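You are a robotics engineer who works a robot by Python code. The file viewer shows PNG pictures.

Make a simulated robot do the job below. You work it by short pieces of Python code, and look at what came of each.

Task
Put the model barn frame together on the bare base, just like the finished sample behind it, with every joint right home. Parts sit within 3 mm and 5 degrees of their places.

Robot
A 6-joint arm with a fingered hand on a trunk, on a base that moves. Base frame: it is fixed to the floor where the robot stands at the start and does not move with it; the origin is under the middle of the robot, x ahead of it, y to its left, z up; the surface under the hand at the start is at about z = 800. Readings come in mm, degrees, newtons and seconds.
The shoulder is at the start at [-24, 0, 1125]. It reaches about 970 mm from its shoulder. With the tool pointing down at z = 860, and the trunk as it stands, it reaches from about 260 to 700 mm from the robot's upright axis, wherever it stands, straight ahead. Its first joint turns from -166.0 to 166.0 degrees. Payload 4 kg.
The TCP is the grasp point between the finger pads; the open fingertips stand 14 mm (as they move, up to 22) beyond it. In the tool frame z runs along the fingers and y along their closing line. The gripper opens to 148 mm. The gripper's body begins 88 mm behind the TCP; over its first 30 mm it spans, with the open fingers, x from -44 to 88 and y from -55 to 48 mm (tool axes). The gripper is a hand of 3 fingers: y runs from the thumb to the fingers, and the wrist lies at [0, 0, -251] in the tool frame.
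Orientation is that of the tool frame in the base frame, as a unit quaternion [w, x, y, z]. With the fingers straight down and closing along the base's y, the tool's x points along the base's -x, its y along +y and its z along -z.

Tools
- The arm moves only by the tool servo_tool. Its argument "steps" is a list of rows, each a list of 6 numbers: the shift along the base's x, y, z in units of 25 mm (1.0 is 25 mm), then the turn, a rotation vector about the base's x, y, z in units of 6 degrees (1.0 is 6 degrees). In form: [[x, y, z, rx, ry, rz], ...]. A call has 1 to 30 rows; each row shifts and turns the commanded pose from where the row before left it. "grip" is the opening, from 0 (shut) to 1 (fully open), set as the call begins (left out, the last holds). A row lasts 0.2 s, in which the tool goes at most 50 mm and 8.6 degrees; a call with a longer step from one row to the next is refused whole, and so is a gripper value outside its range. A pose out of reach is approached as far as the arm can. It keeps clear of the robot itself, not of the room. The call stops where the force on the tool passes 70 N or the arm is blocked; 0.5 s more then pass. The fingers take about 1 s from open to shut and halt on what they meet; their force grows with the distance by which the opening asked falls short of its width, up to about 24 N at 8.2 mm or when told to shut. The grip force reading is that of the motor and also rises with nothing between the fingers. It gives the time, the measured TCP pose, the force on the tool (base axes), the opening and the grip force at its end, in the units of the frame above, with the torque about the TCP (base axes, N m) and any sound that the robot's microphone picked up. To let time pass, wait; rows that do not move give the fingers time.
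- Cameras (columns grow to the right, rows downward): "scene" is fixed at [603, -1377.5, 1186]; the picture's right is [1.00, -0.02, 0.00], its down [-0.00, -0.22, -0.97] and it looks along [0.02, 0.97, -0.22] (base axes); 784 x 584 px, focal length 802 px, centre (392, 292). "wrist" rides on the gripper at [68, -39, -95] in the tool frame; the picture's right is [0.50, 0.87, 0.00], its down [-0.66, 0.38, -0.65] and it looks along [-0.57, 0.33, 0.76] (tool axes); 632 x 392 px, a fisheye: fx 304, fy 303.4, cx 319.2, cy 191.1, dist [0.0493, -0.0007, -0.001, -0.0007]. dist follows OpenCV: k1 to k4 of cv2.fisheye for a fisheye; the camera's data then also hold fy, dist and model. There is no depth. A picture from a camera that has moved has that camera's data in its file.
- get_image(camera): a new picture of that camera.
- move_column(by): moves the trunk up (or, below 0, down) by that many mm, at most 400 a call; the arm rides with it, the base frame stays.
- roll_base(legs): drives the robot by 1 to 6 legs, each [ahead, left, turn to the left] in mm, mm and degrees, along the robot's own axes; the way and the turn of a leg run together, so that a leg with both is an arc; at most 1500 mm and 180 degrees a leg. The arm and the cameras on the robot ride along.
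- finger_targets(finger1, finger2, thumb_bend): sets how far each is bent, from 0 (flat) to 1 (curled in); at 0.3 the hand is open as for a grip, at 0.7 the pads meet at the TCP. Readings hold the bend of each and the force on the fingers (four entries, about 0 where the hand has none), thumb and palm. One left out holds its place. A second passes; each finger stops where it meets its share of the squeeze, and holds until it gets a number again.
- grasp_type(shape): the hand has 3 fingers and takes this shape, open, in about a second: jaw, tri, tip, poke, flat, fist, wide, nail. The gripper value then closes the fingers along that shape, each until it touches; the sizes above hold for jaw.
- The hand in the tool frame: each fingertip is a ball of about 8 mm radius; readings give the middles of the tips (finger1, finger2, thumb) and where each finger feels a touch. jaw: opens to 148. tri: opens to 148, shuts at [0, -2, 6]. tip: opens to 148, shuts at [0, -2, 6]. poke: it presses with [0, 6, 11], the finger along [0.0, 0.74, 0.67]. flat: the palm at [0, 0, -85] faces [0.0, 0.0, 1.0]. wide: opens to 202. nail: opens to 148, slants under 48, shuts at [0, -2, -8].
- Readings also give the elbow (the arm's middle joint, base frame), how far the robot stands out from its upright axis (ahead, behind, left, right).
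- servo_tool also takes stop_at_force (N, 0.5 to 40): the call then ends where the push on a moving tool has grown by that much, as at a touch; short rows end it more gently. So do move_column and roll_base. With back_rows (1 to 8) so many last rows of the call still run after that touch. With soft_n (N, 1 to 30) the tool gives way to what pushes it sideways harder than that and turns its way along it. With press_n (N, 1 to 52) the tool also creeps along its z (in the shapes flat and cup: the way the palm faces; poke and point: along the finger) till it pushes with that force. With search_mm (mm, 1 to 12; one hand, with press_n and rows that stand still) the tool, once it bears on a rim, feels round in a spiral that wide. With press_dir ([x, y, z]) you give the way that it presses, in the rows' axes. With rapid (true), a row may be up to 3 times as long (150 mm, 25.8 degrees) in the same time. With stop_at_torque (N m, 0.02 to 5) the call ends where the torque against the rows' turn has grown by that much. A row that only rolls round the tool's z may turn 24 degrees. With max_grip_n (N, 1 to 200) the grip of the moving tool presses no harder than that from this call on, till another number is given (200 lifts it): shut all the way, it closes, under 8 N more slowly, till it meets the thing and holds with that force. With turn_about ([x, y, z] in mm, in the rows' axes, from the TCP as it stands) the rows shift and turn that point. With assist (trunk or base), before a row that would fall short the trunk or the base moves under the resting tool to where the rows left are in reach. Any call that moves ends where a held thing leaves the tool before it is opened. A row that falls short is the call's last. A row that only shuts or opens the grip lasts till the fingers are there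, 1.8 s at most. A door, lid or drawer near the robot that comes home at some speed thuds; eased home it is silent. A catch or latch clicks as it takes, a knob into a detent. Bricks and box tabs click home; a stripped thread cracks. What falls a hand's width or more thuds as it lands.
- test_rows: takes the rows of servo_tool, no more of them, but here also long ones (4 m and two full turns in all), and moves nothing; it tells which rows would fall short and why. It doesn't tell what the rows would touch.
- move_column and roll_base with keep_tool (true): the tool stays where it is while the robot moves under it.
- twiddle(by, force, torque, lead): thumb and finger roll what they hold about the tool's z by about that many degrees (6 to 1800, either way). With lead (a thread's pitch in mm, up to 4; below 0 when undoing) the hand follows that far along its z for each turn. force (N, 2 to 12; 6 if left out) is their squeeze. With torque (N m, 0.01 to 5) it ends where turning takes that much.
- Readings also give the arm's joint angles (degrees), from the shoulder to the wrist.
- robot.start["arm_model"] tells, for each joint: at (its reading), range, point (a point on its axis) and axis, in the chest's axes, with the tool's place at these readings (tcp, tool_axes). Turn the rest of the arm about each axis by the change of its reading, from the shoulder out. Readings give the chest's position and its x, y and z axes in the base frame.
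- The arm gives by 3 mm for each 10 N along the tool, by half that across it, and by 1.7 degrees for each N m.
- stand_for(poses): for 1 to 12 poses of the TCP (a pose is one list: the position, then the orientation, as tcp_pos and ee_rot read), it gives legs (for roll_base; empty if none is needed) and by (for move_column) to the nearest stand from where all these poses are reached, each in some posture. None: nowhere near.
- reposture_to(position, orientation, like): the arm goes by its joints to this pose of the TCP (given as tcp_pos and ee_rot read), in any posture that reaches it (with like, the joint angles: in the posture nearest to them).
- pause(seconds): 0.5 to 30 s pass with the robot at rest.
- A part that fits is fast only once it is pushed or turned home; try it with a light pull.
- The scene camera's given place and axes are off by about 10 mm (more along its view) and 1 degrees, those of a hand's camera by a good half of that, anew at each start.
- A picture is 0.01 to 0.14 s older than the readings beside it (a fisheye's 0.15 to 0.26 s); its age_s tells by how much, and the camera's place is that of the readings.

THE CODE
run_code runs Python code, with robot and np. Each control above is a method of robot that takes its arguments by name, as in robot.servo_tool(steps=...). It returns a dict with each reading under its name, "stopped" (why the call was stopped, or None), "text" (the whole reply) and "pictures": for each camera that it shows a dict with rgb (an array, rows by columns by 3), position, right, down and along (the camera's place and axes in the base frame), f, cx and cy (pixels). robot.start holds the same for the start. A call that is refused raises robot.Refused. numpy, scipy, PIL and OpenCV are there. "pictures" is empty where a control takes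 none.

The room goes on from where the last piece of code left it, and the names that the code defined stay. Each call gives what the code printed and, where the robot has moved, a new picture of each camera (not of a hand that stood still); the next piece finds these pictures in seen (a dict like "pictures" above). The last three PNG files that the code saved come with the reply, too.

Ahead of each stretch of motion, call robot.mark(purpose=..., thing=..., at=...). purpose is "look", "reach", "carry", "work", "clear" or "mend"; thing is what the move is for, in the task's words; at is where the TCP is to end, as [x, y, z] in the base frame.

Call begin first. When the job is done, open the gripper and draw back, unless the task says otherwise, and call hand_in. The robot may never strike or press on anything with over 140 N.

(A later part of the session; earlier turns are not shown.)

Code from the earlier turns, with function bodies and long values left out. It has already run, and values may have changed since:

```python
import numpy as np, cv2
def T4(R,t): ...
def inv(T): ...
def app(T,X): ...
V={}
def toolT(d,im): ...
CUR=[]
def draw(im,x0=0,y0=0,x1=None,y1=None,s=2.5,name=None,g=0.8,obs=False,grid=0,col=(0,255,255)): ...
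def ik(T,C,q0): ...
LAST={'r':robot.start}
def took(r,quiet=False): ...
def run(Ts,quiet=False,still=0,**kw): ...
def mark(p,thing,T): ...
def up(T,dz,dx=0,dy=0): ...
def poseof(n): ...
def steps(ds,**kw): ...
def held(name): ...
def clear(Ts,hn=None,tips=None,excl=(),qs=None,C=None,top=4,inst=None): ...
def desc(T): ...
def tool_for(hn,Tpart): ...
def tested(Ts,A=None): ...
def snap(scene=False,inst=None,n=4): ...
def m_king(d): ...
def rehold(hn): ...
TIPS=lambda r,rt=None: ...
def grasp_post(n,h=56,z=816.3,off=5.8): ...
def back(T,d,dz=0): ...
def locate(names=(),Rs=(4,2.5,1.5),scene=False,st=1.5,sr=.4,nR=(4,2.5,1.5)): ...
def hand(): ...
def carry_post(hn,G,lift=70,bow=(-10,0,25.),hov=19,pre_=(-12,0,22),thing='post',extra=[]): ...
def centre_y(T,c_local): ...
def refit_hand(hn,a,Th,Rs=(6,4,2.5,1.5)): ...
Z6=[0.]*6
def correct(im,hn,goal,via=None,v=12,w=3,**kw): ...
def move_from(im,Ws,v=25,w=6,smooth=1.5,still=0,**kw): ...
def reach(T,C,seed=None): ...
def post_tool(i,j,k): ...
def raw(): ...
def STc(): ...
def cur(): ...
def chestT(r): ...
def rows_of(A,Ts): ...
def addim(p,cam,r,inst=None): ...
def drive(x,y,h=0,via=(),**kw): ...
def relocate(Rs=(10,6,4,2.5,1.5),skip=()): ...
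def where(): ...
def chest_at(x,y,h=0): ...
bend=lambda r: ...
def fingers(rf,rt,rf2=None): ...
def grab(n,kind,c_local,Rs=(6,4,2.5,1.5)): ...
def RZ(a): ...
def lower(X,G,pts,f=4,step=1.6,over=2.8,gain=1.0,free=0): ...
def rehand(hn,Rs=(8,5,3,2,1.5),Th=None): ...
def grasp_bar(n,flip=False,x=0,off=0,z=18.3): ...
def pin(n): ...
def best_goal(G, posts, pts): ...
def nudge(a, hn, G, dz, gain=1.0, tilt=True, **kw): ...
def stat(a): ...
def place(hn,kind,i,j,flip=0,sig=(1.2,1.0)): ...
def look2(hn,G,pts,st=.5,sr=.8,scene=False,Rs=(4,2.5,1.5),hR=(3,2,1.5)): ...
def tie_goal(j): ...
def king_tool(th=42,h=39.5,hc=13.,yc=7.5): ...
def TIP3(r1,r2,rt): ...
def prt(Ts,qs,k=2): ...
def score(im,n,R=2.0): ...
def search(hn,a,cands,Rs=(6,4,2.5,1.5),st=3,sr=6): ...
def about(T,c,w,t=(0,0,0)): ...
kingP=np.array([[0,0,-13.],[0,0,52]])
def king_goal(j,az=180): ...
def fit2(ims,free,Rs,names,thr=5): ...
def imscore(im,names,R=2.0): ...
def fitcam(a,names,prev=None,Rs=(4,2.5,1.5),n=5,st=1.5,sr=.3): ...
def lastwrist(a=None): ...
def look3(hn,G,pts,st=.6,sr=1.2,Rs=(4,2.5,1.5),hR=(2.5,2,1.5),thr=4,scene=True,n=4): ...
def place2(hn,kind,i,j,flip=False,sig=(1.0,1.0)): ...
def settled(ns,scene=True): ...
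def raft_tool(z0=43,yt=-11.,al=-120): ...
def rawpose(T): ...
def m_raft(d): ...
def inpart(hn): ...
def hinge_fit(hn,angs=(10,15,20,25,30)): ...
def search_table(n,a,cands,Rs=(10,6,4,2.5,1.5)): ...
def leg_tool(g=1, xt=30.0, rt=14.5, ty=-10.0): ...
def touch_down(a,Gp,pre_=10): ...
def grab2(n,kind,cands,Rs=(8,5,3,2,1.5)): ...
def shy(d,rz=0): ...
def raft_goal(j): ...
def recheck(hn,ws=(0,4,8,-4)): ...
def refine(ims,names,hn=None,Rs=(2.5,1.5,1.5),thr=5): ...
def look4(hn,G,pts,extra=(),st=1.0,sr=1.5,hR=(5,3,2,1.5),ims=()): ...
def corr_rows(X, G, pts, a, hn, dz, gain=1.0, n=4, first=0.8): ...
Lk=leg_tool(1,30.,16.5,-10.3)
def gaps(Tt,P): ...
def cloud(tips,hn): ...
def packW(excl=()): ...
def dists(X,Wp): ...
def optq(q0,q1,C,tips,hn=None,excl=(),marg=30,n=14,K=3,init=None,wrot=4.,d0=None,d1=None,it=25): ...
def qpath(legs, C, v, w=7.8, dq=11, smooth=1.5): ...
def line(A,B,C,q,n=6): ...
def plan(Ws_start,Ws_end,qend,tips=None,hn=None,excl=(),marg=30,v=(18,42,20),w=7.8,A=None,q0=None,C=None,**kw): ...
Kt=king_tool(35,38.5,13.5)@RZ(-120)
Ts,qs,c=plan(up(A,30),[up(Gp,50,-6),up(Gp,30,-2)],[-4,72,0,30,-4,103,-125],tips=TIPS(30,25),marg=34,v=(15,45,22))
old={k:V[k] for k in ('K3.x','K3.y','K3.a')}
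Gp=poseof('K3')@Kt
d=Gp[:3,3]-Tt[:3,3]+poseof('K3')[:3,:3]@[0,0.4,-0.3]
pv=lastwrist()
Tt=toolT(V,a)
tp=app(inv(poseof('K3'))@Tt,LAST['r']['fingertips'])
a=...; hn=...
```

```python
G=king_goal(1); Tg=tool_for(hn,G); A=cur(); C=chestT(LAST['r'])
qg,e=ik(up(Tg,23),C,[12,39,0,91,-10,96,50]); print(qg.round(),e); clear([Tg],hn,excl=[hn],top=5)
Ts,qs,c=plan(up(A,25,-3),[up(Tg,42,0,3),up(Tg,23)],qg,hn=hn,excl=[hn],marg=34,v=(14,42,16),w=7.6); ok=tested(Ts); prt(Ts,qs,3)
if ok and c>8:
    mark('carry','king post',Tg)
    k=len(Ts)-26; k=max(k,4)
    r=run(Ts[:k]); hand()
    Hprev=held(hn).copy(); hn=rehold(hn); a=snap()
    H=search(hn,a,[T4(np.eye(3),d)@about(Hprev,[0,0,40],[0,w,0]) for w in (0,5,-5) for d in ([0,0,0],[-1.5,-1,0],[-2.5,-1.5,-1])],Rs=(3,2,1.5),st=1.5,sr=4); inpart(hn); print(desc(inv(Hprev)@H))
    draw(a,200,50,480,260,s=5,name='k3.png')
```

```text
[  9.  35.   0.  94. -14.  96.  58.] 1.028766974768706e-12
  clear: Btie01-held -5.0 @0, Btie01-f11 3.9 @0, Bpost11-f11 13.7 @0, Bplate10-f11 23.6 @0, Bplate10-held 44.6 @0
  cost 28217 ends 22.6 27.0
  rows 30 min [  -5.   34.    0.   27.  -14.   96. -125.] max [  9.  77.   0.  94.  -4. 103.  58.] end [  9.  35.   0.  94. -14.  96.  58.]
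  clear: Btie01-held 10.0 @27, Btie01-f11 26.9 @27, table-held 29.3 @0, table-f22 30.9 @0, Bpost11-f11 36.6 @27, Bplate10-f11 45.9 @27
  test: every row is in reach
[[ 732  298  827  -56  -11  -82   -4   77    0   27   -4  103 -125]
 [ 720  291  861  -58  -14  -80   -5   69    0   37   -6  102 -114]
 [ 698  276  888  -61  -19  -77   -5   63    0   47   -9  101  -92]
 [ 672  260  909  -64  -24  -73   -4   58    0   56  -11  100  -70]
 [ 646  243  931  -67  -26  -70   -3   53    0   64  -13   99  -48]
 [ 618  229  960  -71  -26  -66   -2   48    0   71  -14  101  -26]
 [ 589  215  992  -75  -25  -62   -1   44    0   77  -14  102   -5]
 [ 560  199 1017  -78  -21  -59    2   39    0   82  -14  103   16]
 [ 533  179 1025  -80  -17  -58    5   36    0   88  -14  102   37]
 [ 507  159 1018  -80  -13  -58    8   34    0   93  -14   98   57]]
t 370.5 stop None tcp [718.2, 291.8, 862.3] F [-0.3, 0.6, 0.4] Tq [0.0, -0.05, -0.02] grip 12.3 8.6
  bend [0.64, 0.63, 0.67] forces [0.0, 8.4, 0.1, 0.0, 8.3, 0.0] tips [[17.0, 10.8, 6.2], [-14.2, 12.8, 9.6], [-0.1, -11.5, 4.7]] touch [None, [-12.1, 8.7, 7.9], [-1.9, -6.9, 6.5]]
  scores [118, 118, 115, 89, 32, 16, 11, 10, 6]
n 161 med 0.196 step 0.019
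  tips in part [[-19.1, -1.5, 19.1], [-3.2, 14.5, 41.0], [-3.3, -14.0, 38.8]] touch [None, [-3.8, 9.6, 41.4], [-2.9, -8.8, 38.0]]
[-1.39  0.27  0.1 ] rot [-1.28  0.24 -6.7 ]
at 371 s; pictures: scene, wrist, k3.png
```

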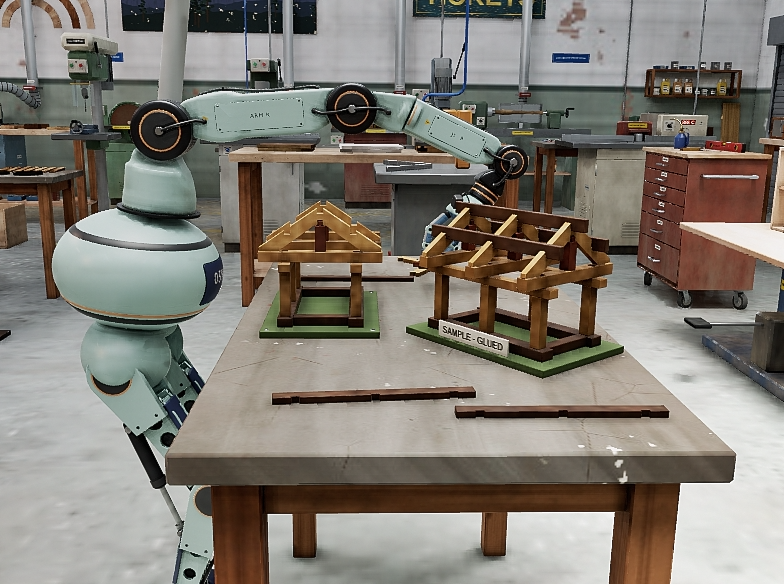

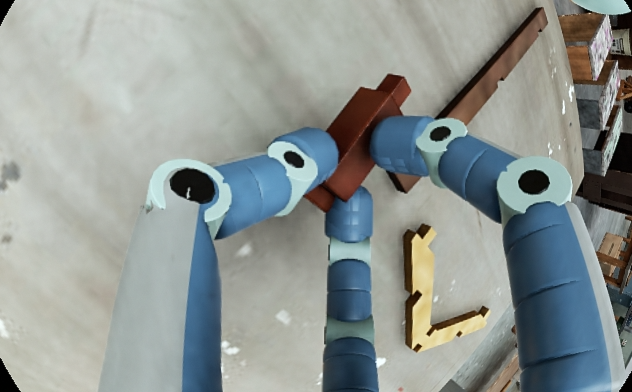

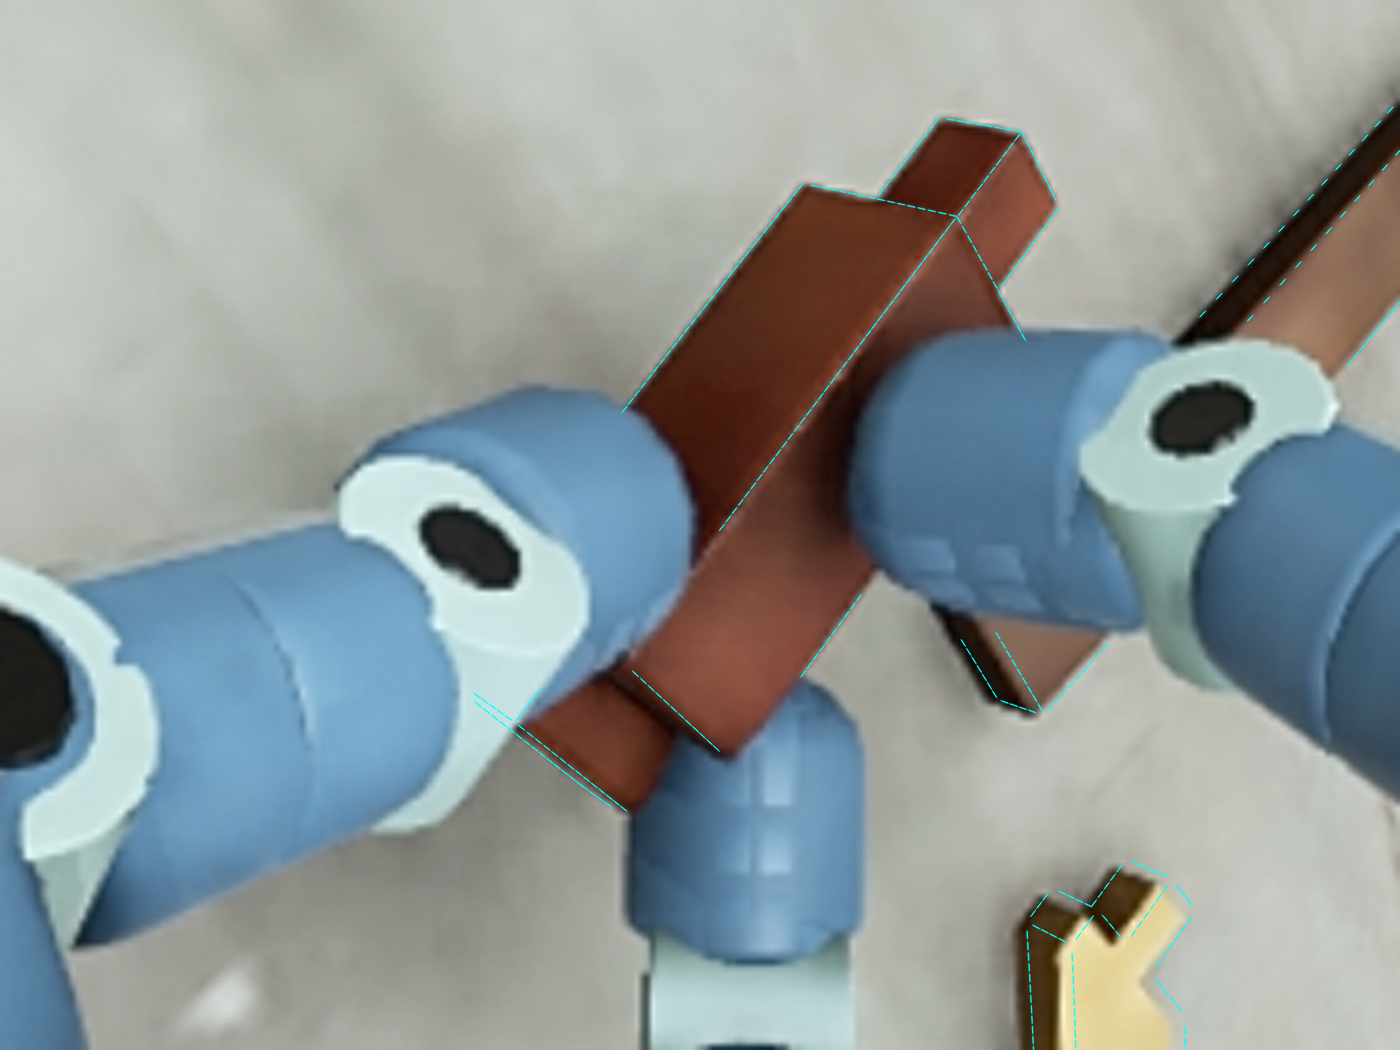

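```python
Tg=tool_for(hn,G); A=cur()
qg,e=ik(up(Tg,23),C,qg); print(qg.round(),e); clear([Tg],hn,excl=[hn],top=4)
Ts,qs,c=plan(up(A,1),[up(Tg,42,0,3),up(Tg,23)],qg,hn=hn,excl=[hn],marg=34,v=(14,42,16),w=7.7); ok=tested(Ts)
if ok and c>8:
    r=run(Ts,still=2); hand()
    hn,a,b,X=look3(hn,G,kingP,st=1.2,sr=2.5,hR=(4,2.5,2,1.5))
    draw(a,220,10,500,220,s=5,name='k3.png')
```

```text
[  6.  34.   0.  96. -18.  95.  57.] 1.0890394148319616e-13
  clear: Btie01-held -5.0 @0, Btie01-f11 3.7 @0, Bpost11-f11 13.7 @0, Bplate10-f11 23.8 @0
  cost 24176 ends 36.3 27.0
  rows 26 min [  -5.   33.    0.   40.  -18.   95. -112.] max [  6.  68.   0.  96.  -6. 101.  57.] end [  6.  34.   0.  96. -18.  95.  57.]
  clear: Btie01-held 10.0 @23, Btie01-f11 26.7 @23, Bpost11-f11 36.4 @23, Bplate10-f11 45.9 @23, Bplate10-held 48.5 @12, Bpost11-held 52.6 @23
  test: every row is in reach
t 376.2 stop None tcp [504.4, 158.1, 1005.0] F [0.2, -0.2, -0.4] Tq [0.01, 0.02, -0.03] grip 12.5 7.9
  bend [0.64, 0.63, 0.67] forces [0.1, 8.3, 0.0, 0.1, 8.4, 0.0] tips [[17.0, 10.8, 6.2], [-14.3, 13.1, 9.2], [-0.1, -11.5, 4.7]] touch [None, [-12.6, 8.6, 8.8], [-2.8, -7.1, 6.3]]
n 1058 med 0.221 step 0.002
  cam scores [681, 681, 679, 678] [-2.31 -0.9  -0.97  0.16  0.22  0.08]
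n 153 med 0.137 step 0.004
  rel [-0.34  1.54 25.94] rot [ 0.36  0.49 -0.41]  pts [[-0.45, 1.62, 25.94], [0.11, 1.21, 25.94]]
  moved in hand [-0.13  0.8  -0.27] rot [ 0.54  0.52 -0.49]
at 376 s; pictures: scene, wrist, k3.png
```

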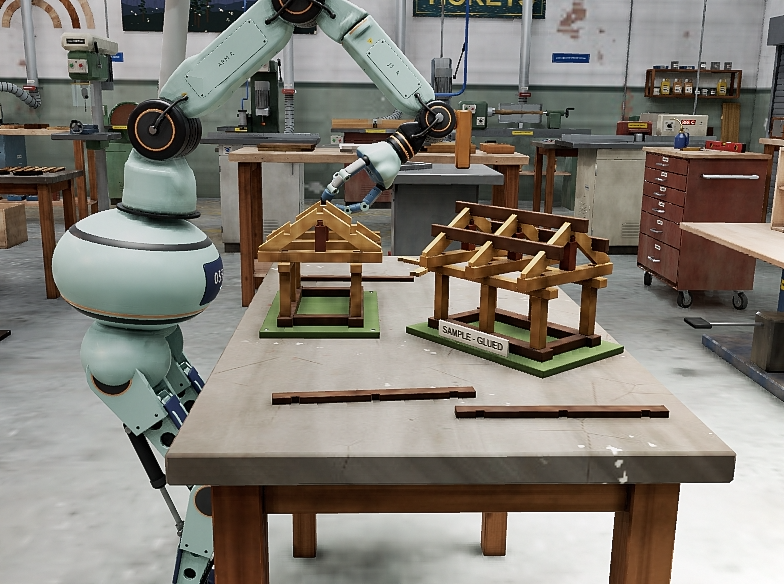

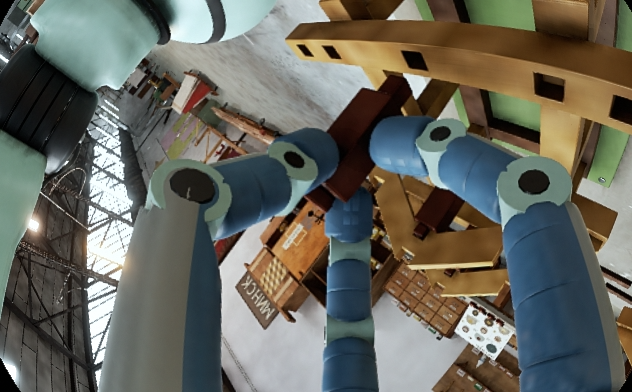

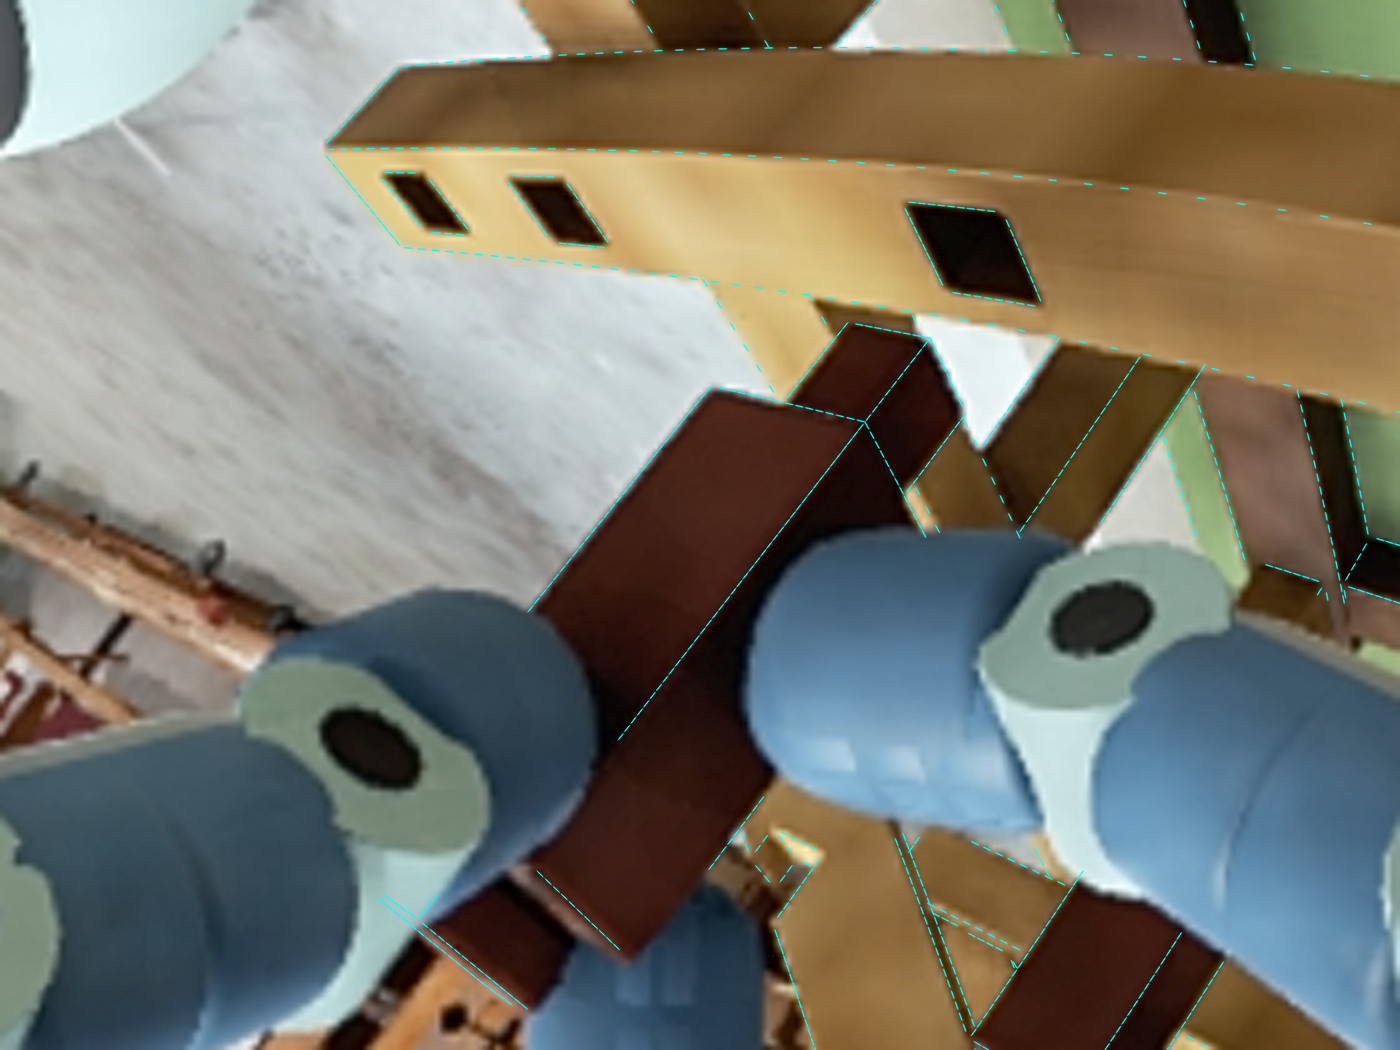

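```python
r=nudge(a,hn,G,15.5)
hn,a,b,X=look3(hn,G,kingP)
draw(a,300,20,480,160,s=7,name='k3.png')
```

```text
t 377.1 stop None tcp [504.4, 159.3, 992.6] F [-0.2, 0.0, 0.3] Tq [-0.01, -0.04, 0.01] grip 12.5 8.5
n 1091 med 0.266 step 0.0
  cam scores [640, 640, 640, 639] [-2.03 -1.18 -0.52  0.06  0.15  0.03]
n 152 med 0.184 step 0.003
  rel [ 0.04 -0.87 14.87] rot [ 0.04 -0.38 -0.75]  pts [[0.12, -0.86, 14.87], [-0.31, -0.91, 14.86]]
  moved in hand [ 0.12  0.12 -0.07] rot [ 0.26 -0.31 -0.36]
at 377 s; pictures: scene, wrist, k3.png
```

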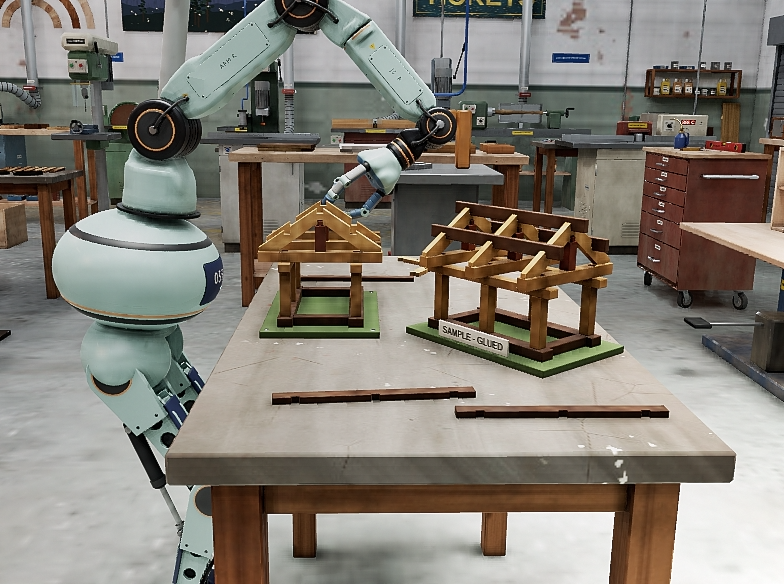

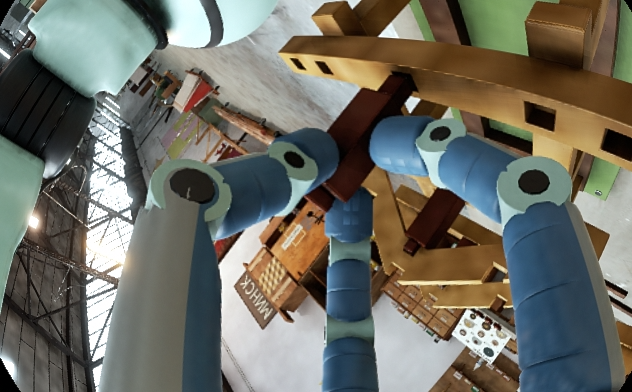

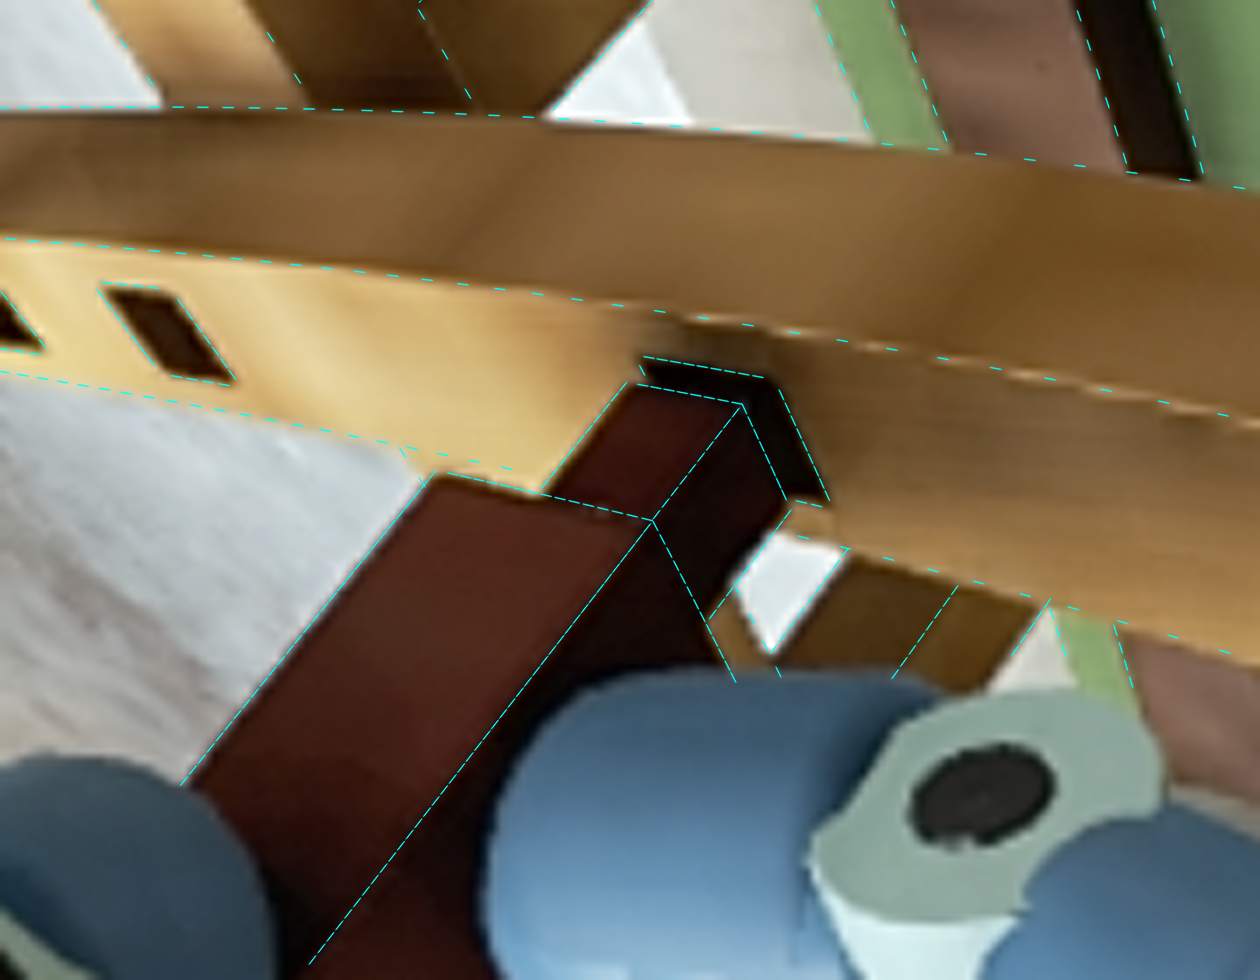

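```python
r=lower(X,G,kingP,f=2.5,step=1.5,over=-1.5); hand()
r=steps([[0,0,0]]*2,quiet=True)
hn,a,b,X=look3(hn,G,kingP)
draw(a,300,20,480,160,s=7,name='k3.png')
```

```text
t 379.4 stop None tcp [504.5, 158.5, 978.7] F [0.1, -0.3, 0.7] Tq [-0.02, 0.03, 0.0] grip 12.5 8.3
  bend [0.64, 0.63, 0.67] forces [0.0, 8.2, 0.0, 0.0, 8.1, 0.1] tips [[17.0, 10.8, 6.2], [-14.3, 13.1, 9.2], [-0.1, -11.5, 4.7]] touch [None, [-11.9, 9.2, 8.4], [-2.0, -7.6, 6.3]]
n 1065 med 0.243 step 0.005
  cam scores [637, 633, 633, 633] [-1.99 -1.68  0.6   0.01  0.12  0.02]
n 107 med 0.129 step 0.013
  rel [0.79 0.04 0.07] rot [ 0.32  0.39 -0.67]  pts [[0.71, 0.11, 0.07], [1.14, -0.25, 0.07]]
  moved in hand [-0.31  0.46  0.13] rot [0.18 0.72 0.04]
at 380 s; pictures: scene, wrist, k3.png
```

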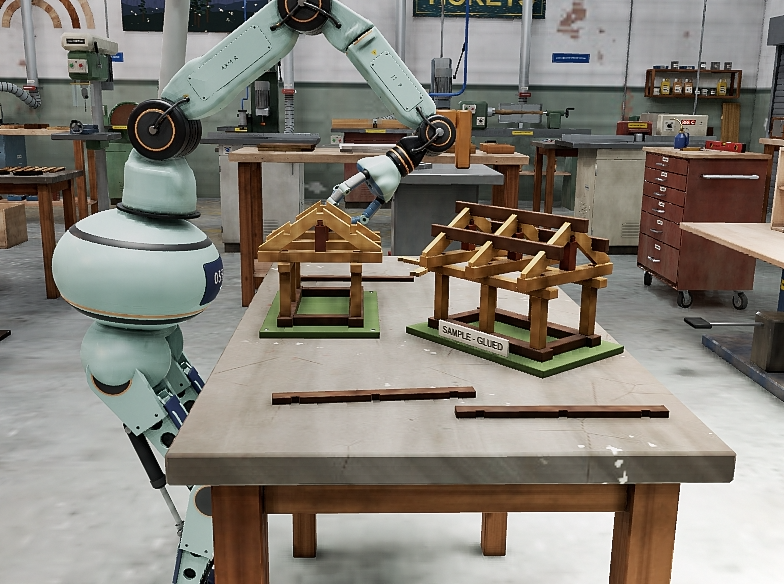

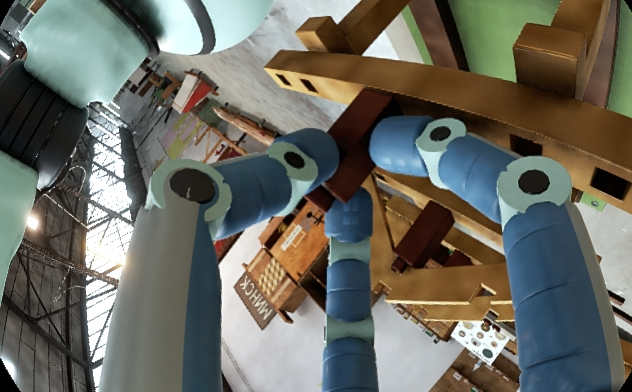

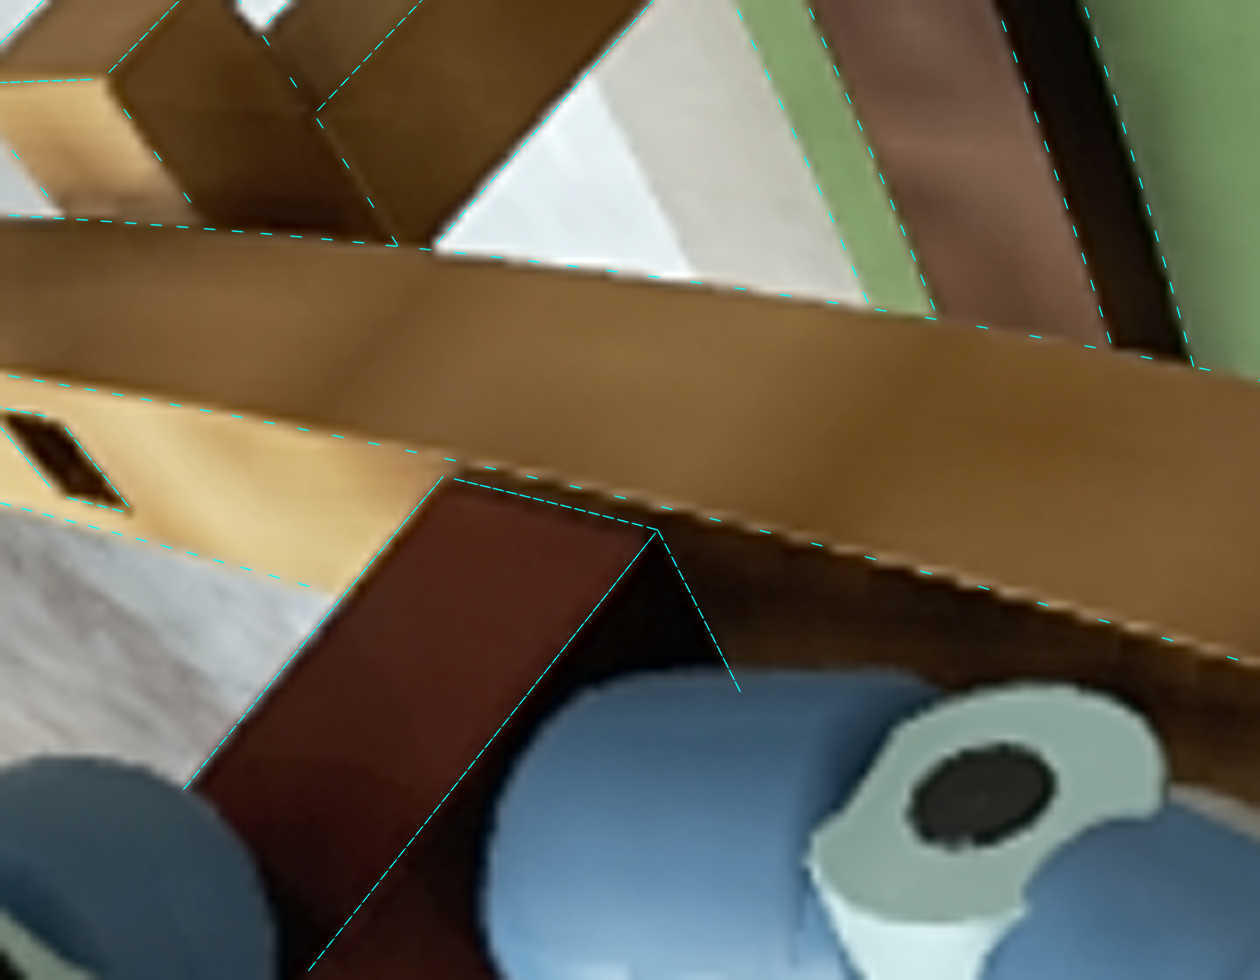

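```python
mark('clear','king post',cur())
fingers(17.5,25,27)
n=place2(hn,'king',0,1); pin(n)
pv=lastwrist(); a=snap(); fitcam(a,list(CUR),pv,n=3)
print('tips in king',app(inv(poseof(n))@toolT(V,a),LAST['r']['fingertips']).round(1).tolist())
draw(a,220,10,500,220,s=5,name='k3.png')
A=cur(); Gp=poseof('R1')@Lk
W1=up(back(A,30,0),14); 
Ts,qs,c=plan(W1,[up(Gp,58),up(Gp,30)],[-20,44,0,88,-4,42,49],tips=TIPS(40,25),marg=36,v=(15,48,24)); ok=tested(Ts); prt(Ts,qs,2)
clear([toolT(V,a)@inv(A)@T for T in Ts[:4]],top=4)
```

```text
t 381.0 stop None tcp [504.5, 158.6, 978.7] F [0.1, 0.1, -0.4] Tq [-0.01, 0.01, -0.03] grip 24.8 0.1
  bend [0.64, 0.59, 0.6] forces [0.0, 0.0, 0.0, 0.0, 0.0, 0.1] tips [[17.0, 10.8, 6.2], [-23.6, 15.2, 6.2], [-0.8, -26.0, 5.2]] touch None
n 1236 med 0.255 step 0.022
  cam scores [710, 708, 707] [-2.17 -1.79  0.54  0.    0.16 -0.03]
tips in king [[18.5, 2.9, 19.4], [2.4, -18.9, 49.9], [-3.8, 27.3, 43.4]]
  cost 7524 ends 19.2 48.7
  rows 14 min [-20.  35.   0.  86. -17.  42.  48.] max [ 6. 44.  0. 95. -4. 98. 57.] end [-20.  44.   0.  86.  -4.  42.  48.]
  clear: Btie01-f11 12.6 @0, Bking01-th2 19.8 @0, Bpost11-f11 20.8 @0, R1-f12 21.6 @11, table-f22 29.8 @11, Bplate10-f11 30.6 @0
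  test: every row is in reach
[[ 508  159  981  -79  -23  -57    6   37    0   95  -17   93   57]
 [ 524  164 1001  -79  -23  -57    5   37    0   91  -17   98   56]
 [ 557  218  992  -68  -24  -69   -1   36    0   89  -13   92   56]
 [ 599  288  959  -50  -21  -84   -7   36    0   89   -9   81   54]
 [ 643  357  923  -31  -15  -94  -13   37    0   88   -7   67   52]
 [ 685  428  889  -10   -6  -99  -18   40    0   87   -4   53   50]
 [ 706  463  852    0    0 -100  -20   44    0   86   -4   43   48]]
  clear: Bking01-f22 -0.1 @0, Btie01-f11 7.6 @0, Bpost11-f11 17.4 @0, Bplate10-f11 27.0 @0
at 381 s; pictures: scene, wrist, k3.png
```

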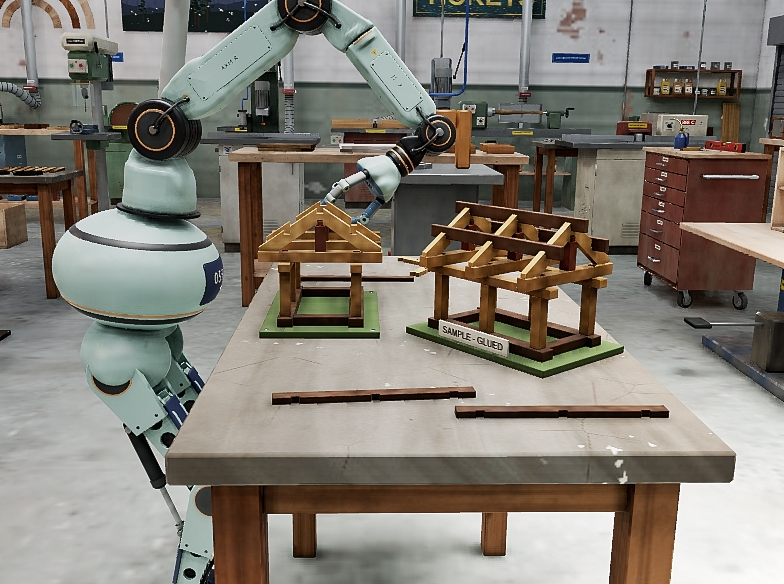

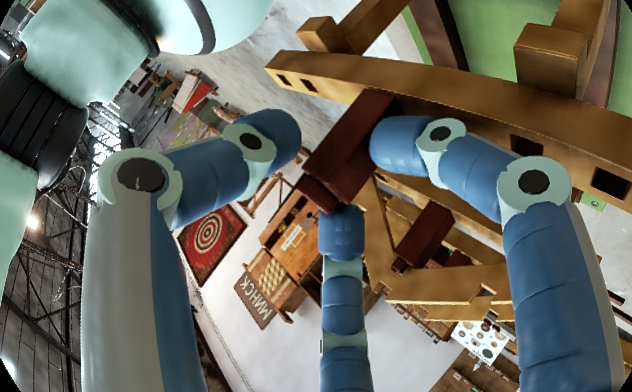

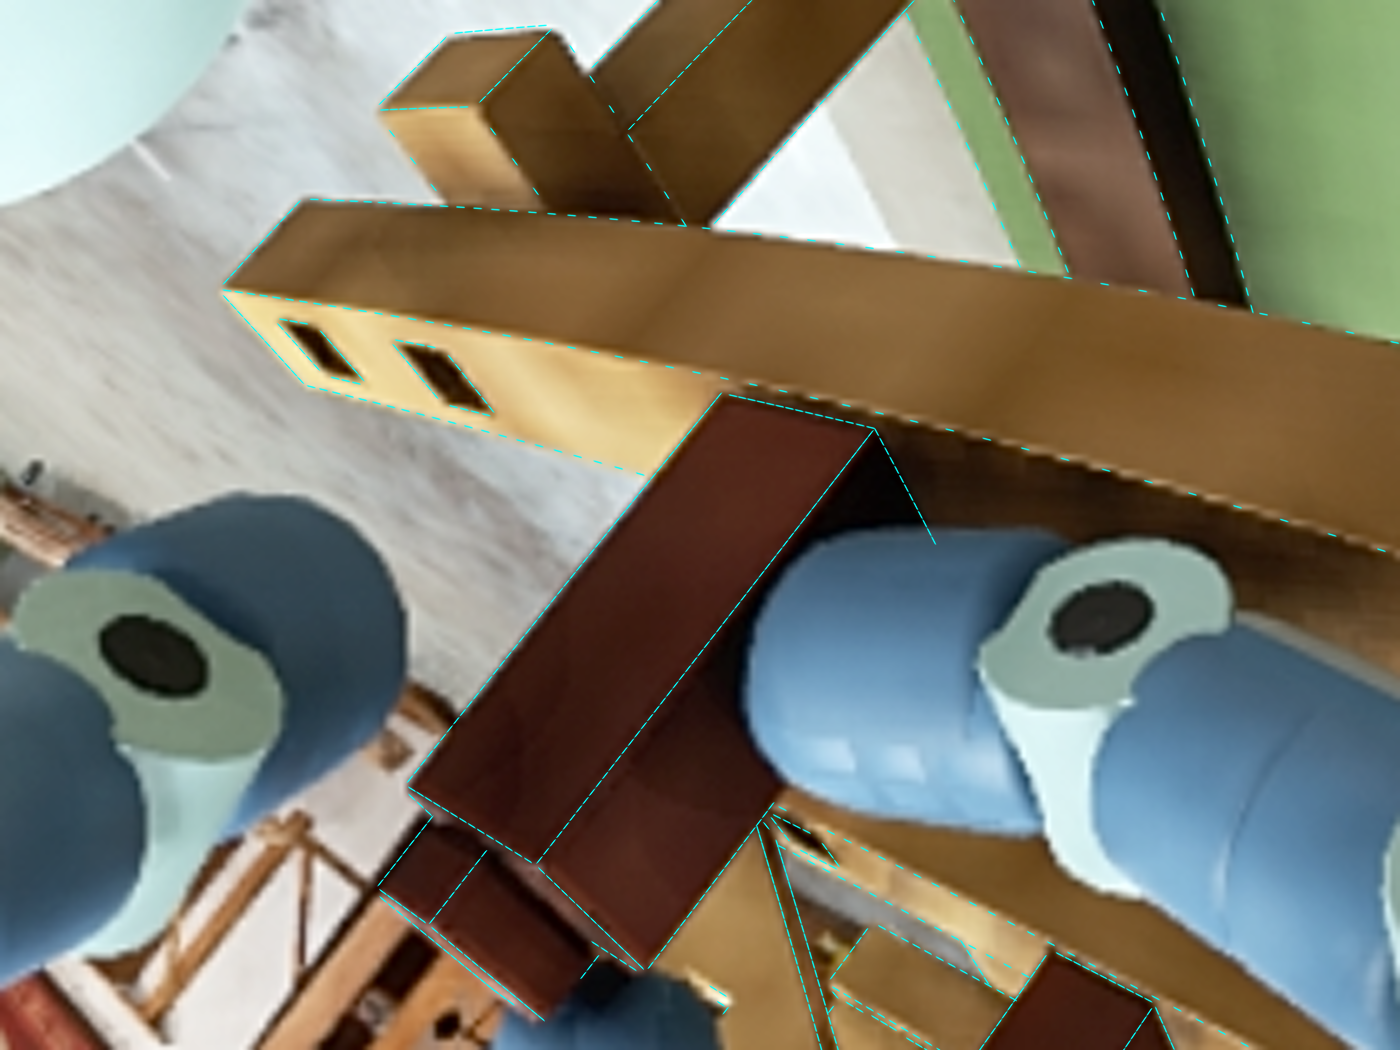

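```python
W1=up(A,30,24,-4)
Ts,qs,c=plan(W1,[up(Gp,58),up(Gp,30)],[-20,44,0,88,-4,42,49],tips=TIPS(40,25),marg=36,v=(15,48,24)); ok=tested(Ts)
clear([toolT(V,a)@inv(A)@T for T in Ts[:5]],top=4)
if ok and c>10:
    mark('reach','rafter pair',Gp)
    r=run(Ts[:3])
    r=took(robot.servo_tool(steps=rows_of(Ts[2],Ts[3:]),grip=(2*40-16)/148))
    fingers(40,21.5)
    old={k:V[k] for k in ('R1.x','R1.y','R1.a')}
    a=locate(['R1'],Rs=(5,3,2,1.5),nR=(5,3,2,1.5)); print({k:round(V[k]-old[k],2) for k in old},desc(toolT(V,a)))
    draw(a,name='r1.png')
```

```text
cost 7873 ends 18.1 48.7
  rows 14 min [-20.  34.   0.  86. -18.  42.  48.] max [ 6. 44.  0. 95. -4. 97. 57.] end [-20.  44.   0.  86.  -4.  42.  48.]
  clear: Btie01-f11 12.6 @0, Bking01-th2 14.6 @0, Bpost11-f11 20.6 @0, R1-f12 21.6 @11, table-f22 29.8 @11, Bplate10-f11 30.7 @0
  test: every row is in reach
  clear: Bking01-f22 1.3 @0, Btie01-f11 7.6 @0, Bpost11-f11 17.2 @0, Bplate10-f11 27.0 @0
t 382.0 stop None tcp [525.4, 156.1, 1004.3] F [-0.4, -0.3, 0.3] Tq [0.01, 0.0, 0.01] grip 25.3 0.0
t 384.5 stop None tcp [708.6, 464.5, 846.9] F [0.1, -0.9, 0.2] Tq [-0.02, -0.02, 0.02] grip 62.5 0.1
t 385.4 stop None tcp [708.6, 464.3, 847.4] F [0.4, 1.0, 1.0] Tq [0.01, -0.01, 0.03] grip 41.7 0.1
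  bend [0.52, 0.52, 0.62] forces [0.1, 0.0, 0.1, 0.0, 0.0, 0.0] tips [[36.1, 20.9, 6.3], [-34.1, 20.2, 5.9], [0.3, -22.8, 5.1]] touch None
n 347 med 0.13 step 0.001
im224.0=0.12(0.25)  im224.1=-2.15(0.19)  im224.2=-1.69(0.27)  im224.3=-0.05(0.03)  im224.4=0.06(0.04)  im224.5=0.05(0.04)
n 310 med 0.132 step 0.0
R1.x=662.99(0.03)  R1.y=494.90(0.04)  R1.a=-81.78(0.04)
{'R1.x': np.float64(0.62), 'R1.y': np.float64(0.79), 'R1.a': np.float64(-0.22)} [707.92 465.36 846.56] rot [152.6   95.43   0.4 ]
at 385 s; pictures: scene, wrist, r1.png
```

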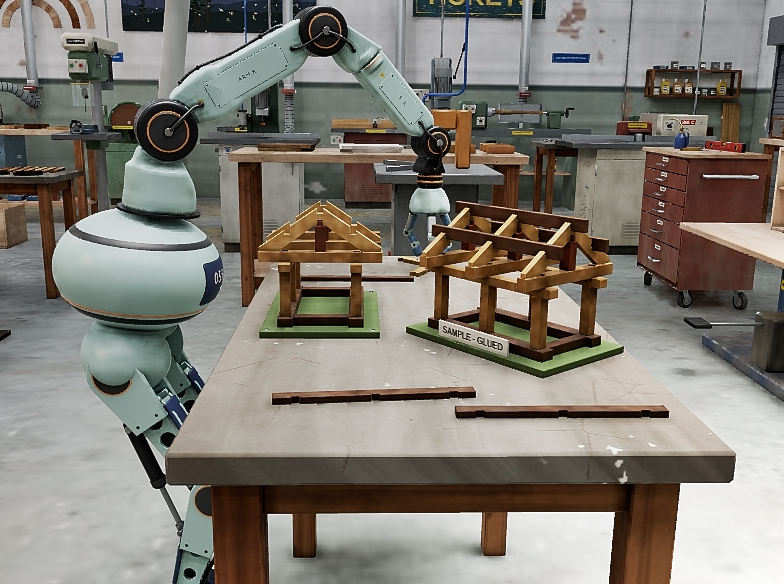

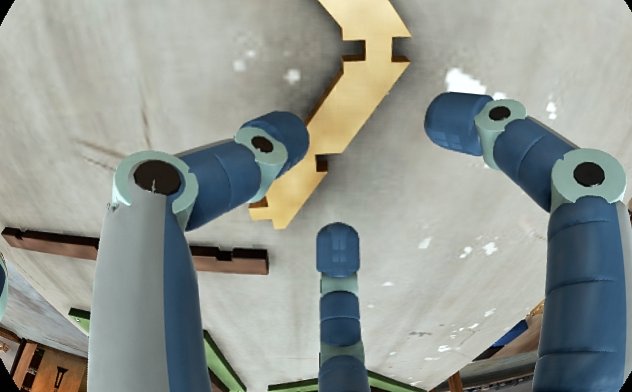

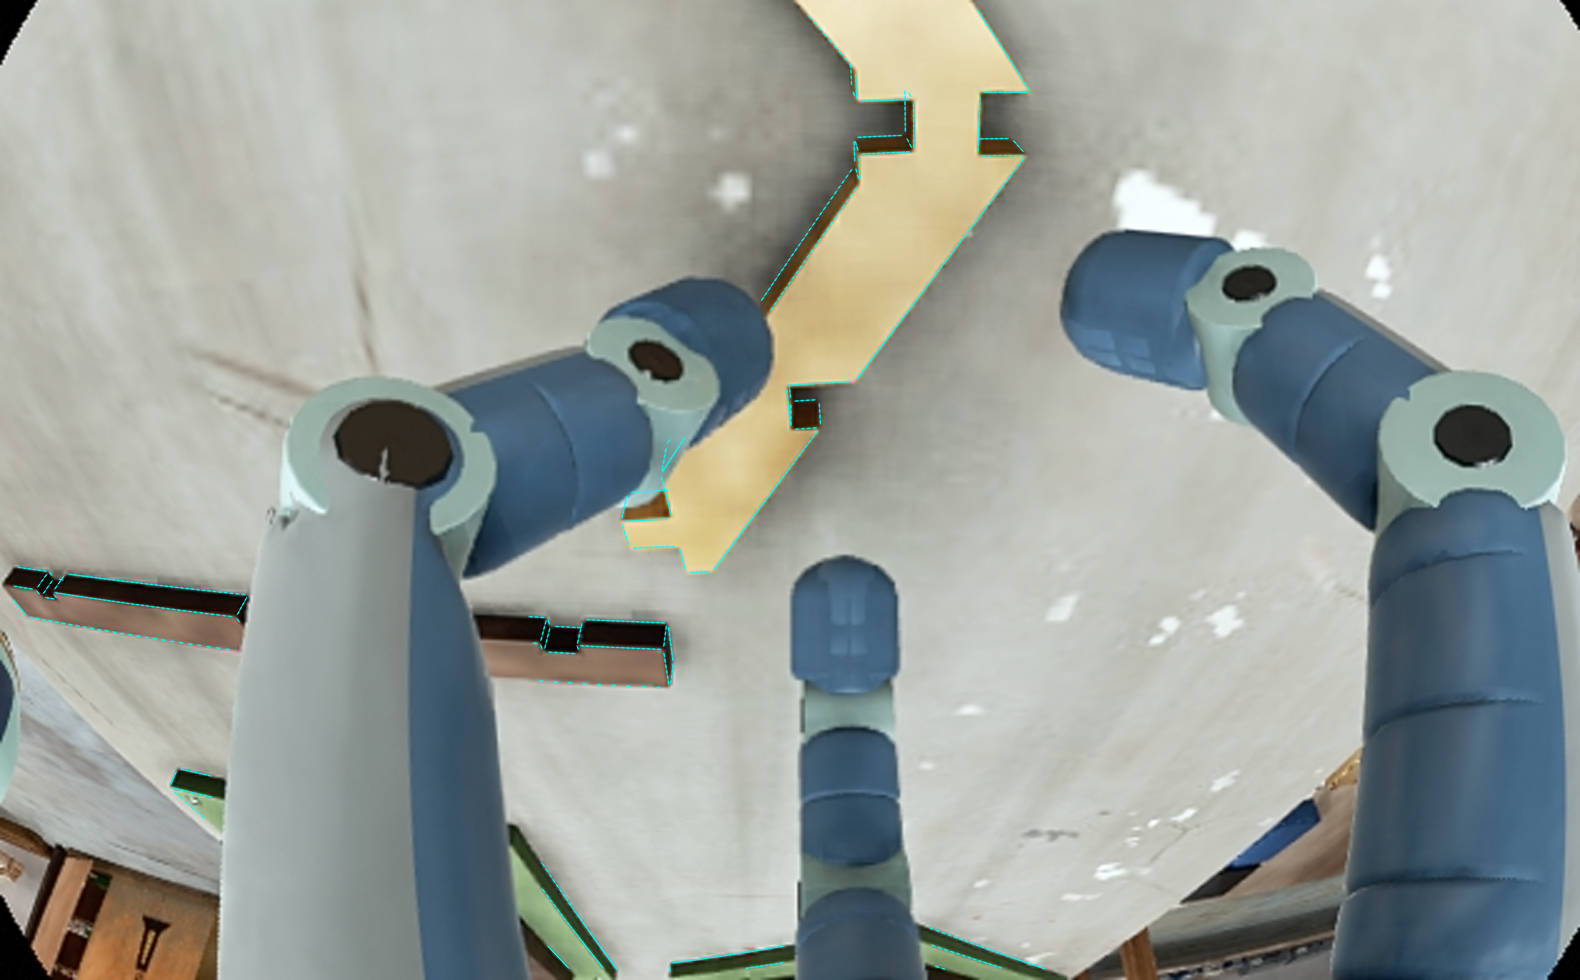

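```python
Gp=poseof('R1')@Lk
gaps(Gp,poseof('R1'))
r=touch_down(a,Gp); hand()
r=steps([[0,0,0]]*2)
pv=lastwrist(); a=snap(); fitcam(a,list(CUR),pv,n=3); print(desc(inv(Gp)@toolT(V,a)),toolT(V,a)[2,3]-V['tz']); gaps(toolT(V,a),poseof('R1'))
draw(a,name='r1.png')
```

```text
tips [[18.7, -4.0, 76.7], [76.4, -4.4, 36.6], [23.7, -5.2, 20.4]] gaps 3.2 2.5 2.7
t 388.0 stop stopped in row 9: the force on the tool changed by as much as was asked; the commanded pose now lies on the row's line, as far along as the tool got tcp [707.1, 462.3, 815.4] F [-0.2, -0.3, -0.6] Tq [0.02, 0.0, 0.0] grip 40.7 0.2
  bend [0.52, 0.52, 0.62] forces [0.1, 0.0, 0.1, 0.0, 0.0, 0.0] tips [[36.1, 20.9, 6.3], [-36.0, 21.0, 4.6], [-0.5, -22.5, 5.1]] touch None
t 388.6 stop None tcp [707.1, 462.4, 815.5] F [-0.3, -0.2, -0.6] Tq [0.02, 0.01, 0.03] grip 40.7 0.0
n 638 med 0.168 step 0.001
  cam scores [462, 462, 462] [ 0.36 -2.38 -1.18  0.01  0.08  0.05]
[-1.35 -0.72 -0.15] rot [-0.14  0.17 -0.03] 15.449532331399269
  tips [[19.4, -4.3, 75.3], [79.2, -4.0, 35.1], [25.3, -5.3, 18.9]] gaps 2.5 2.8 3.0
at 389 s; pictures: scene, wrist, r1.png
```

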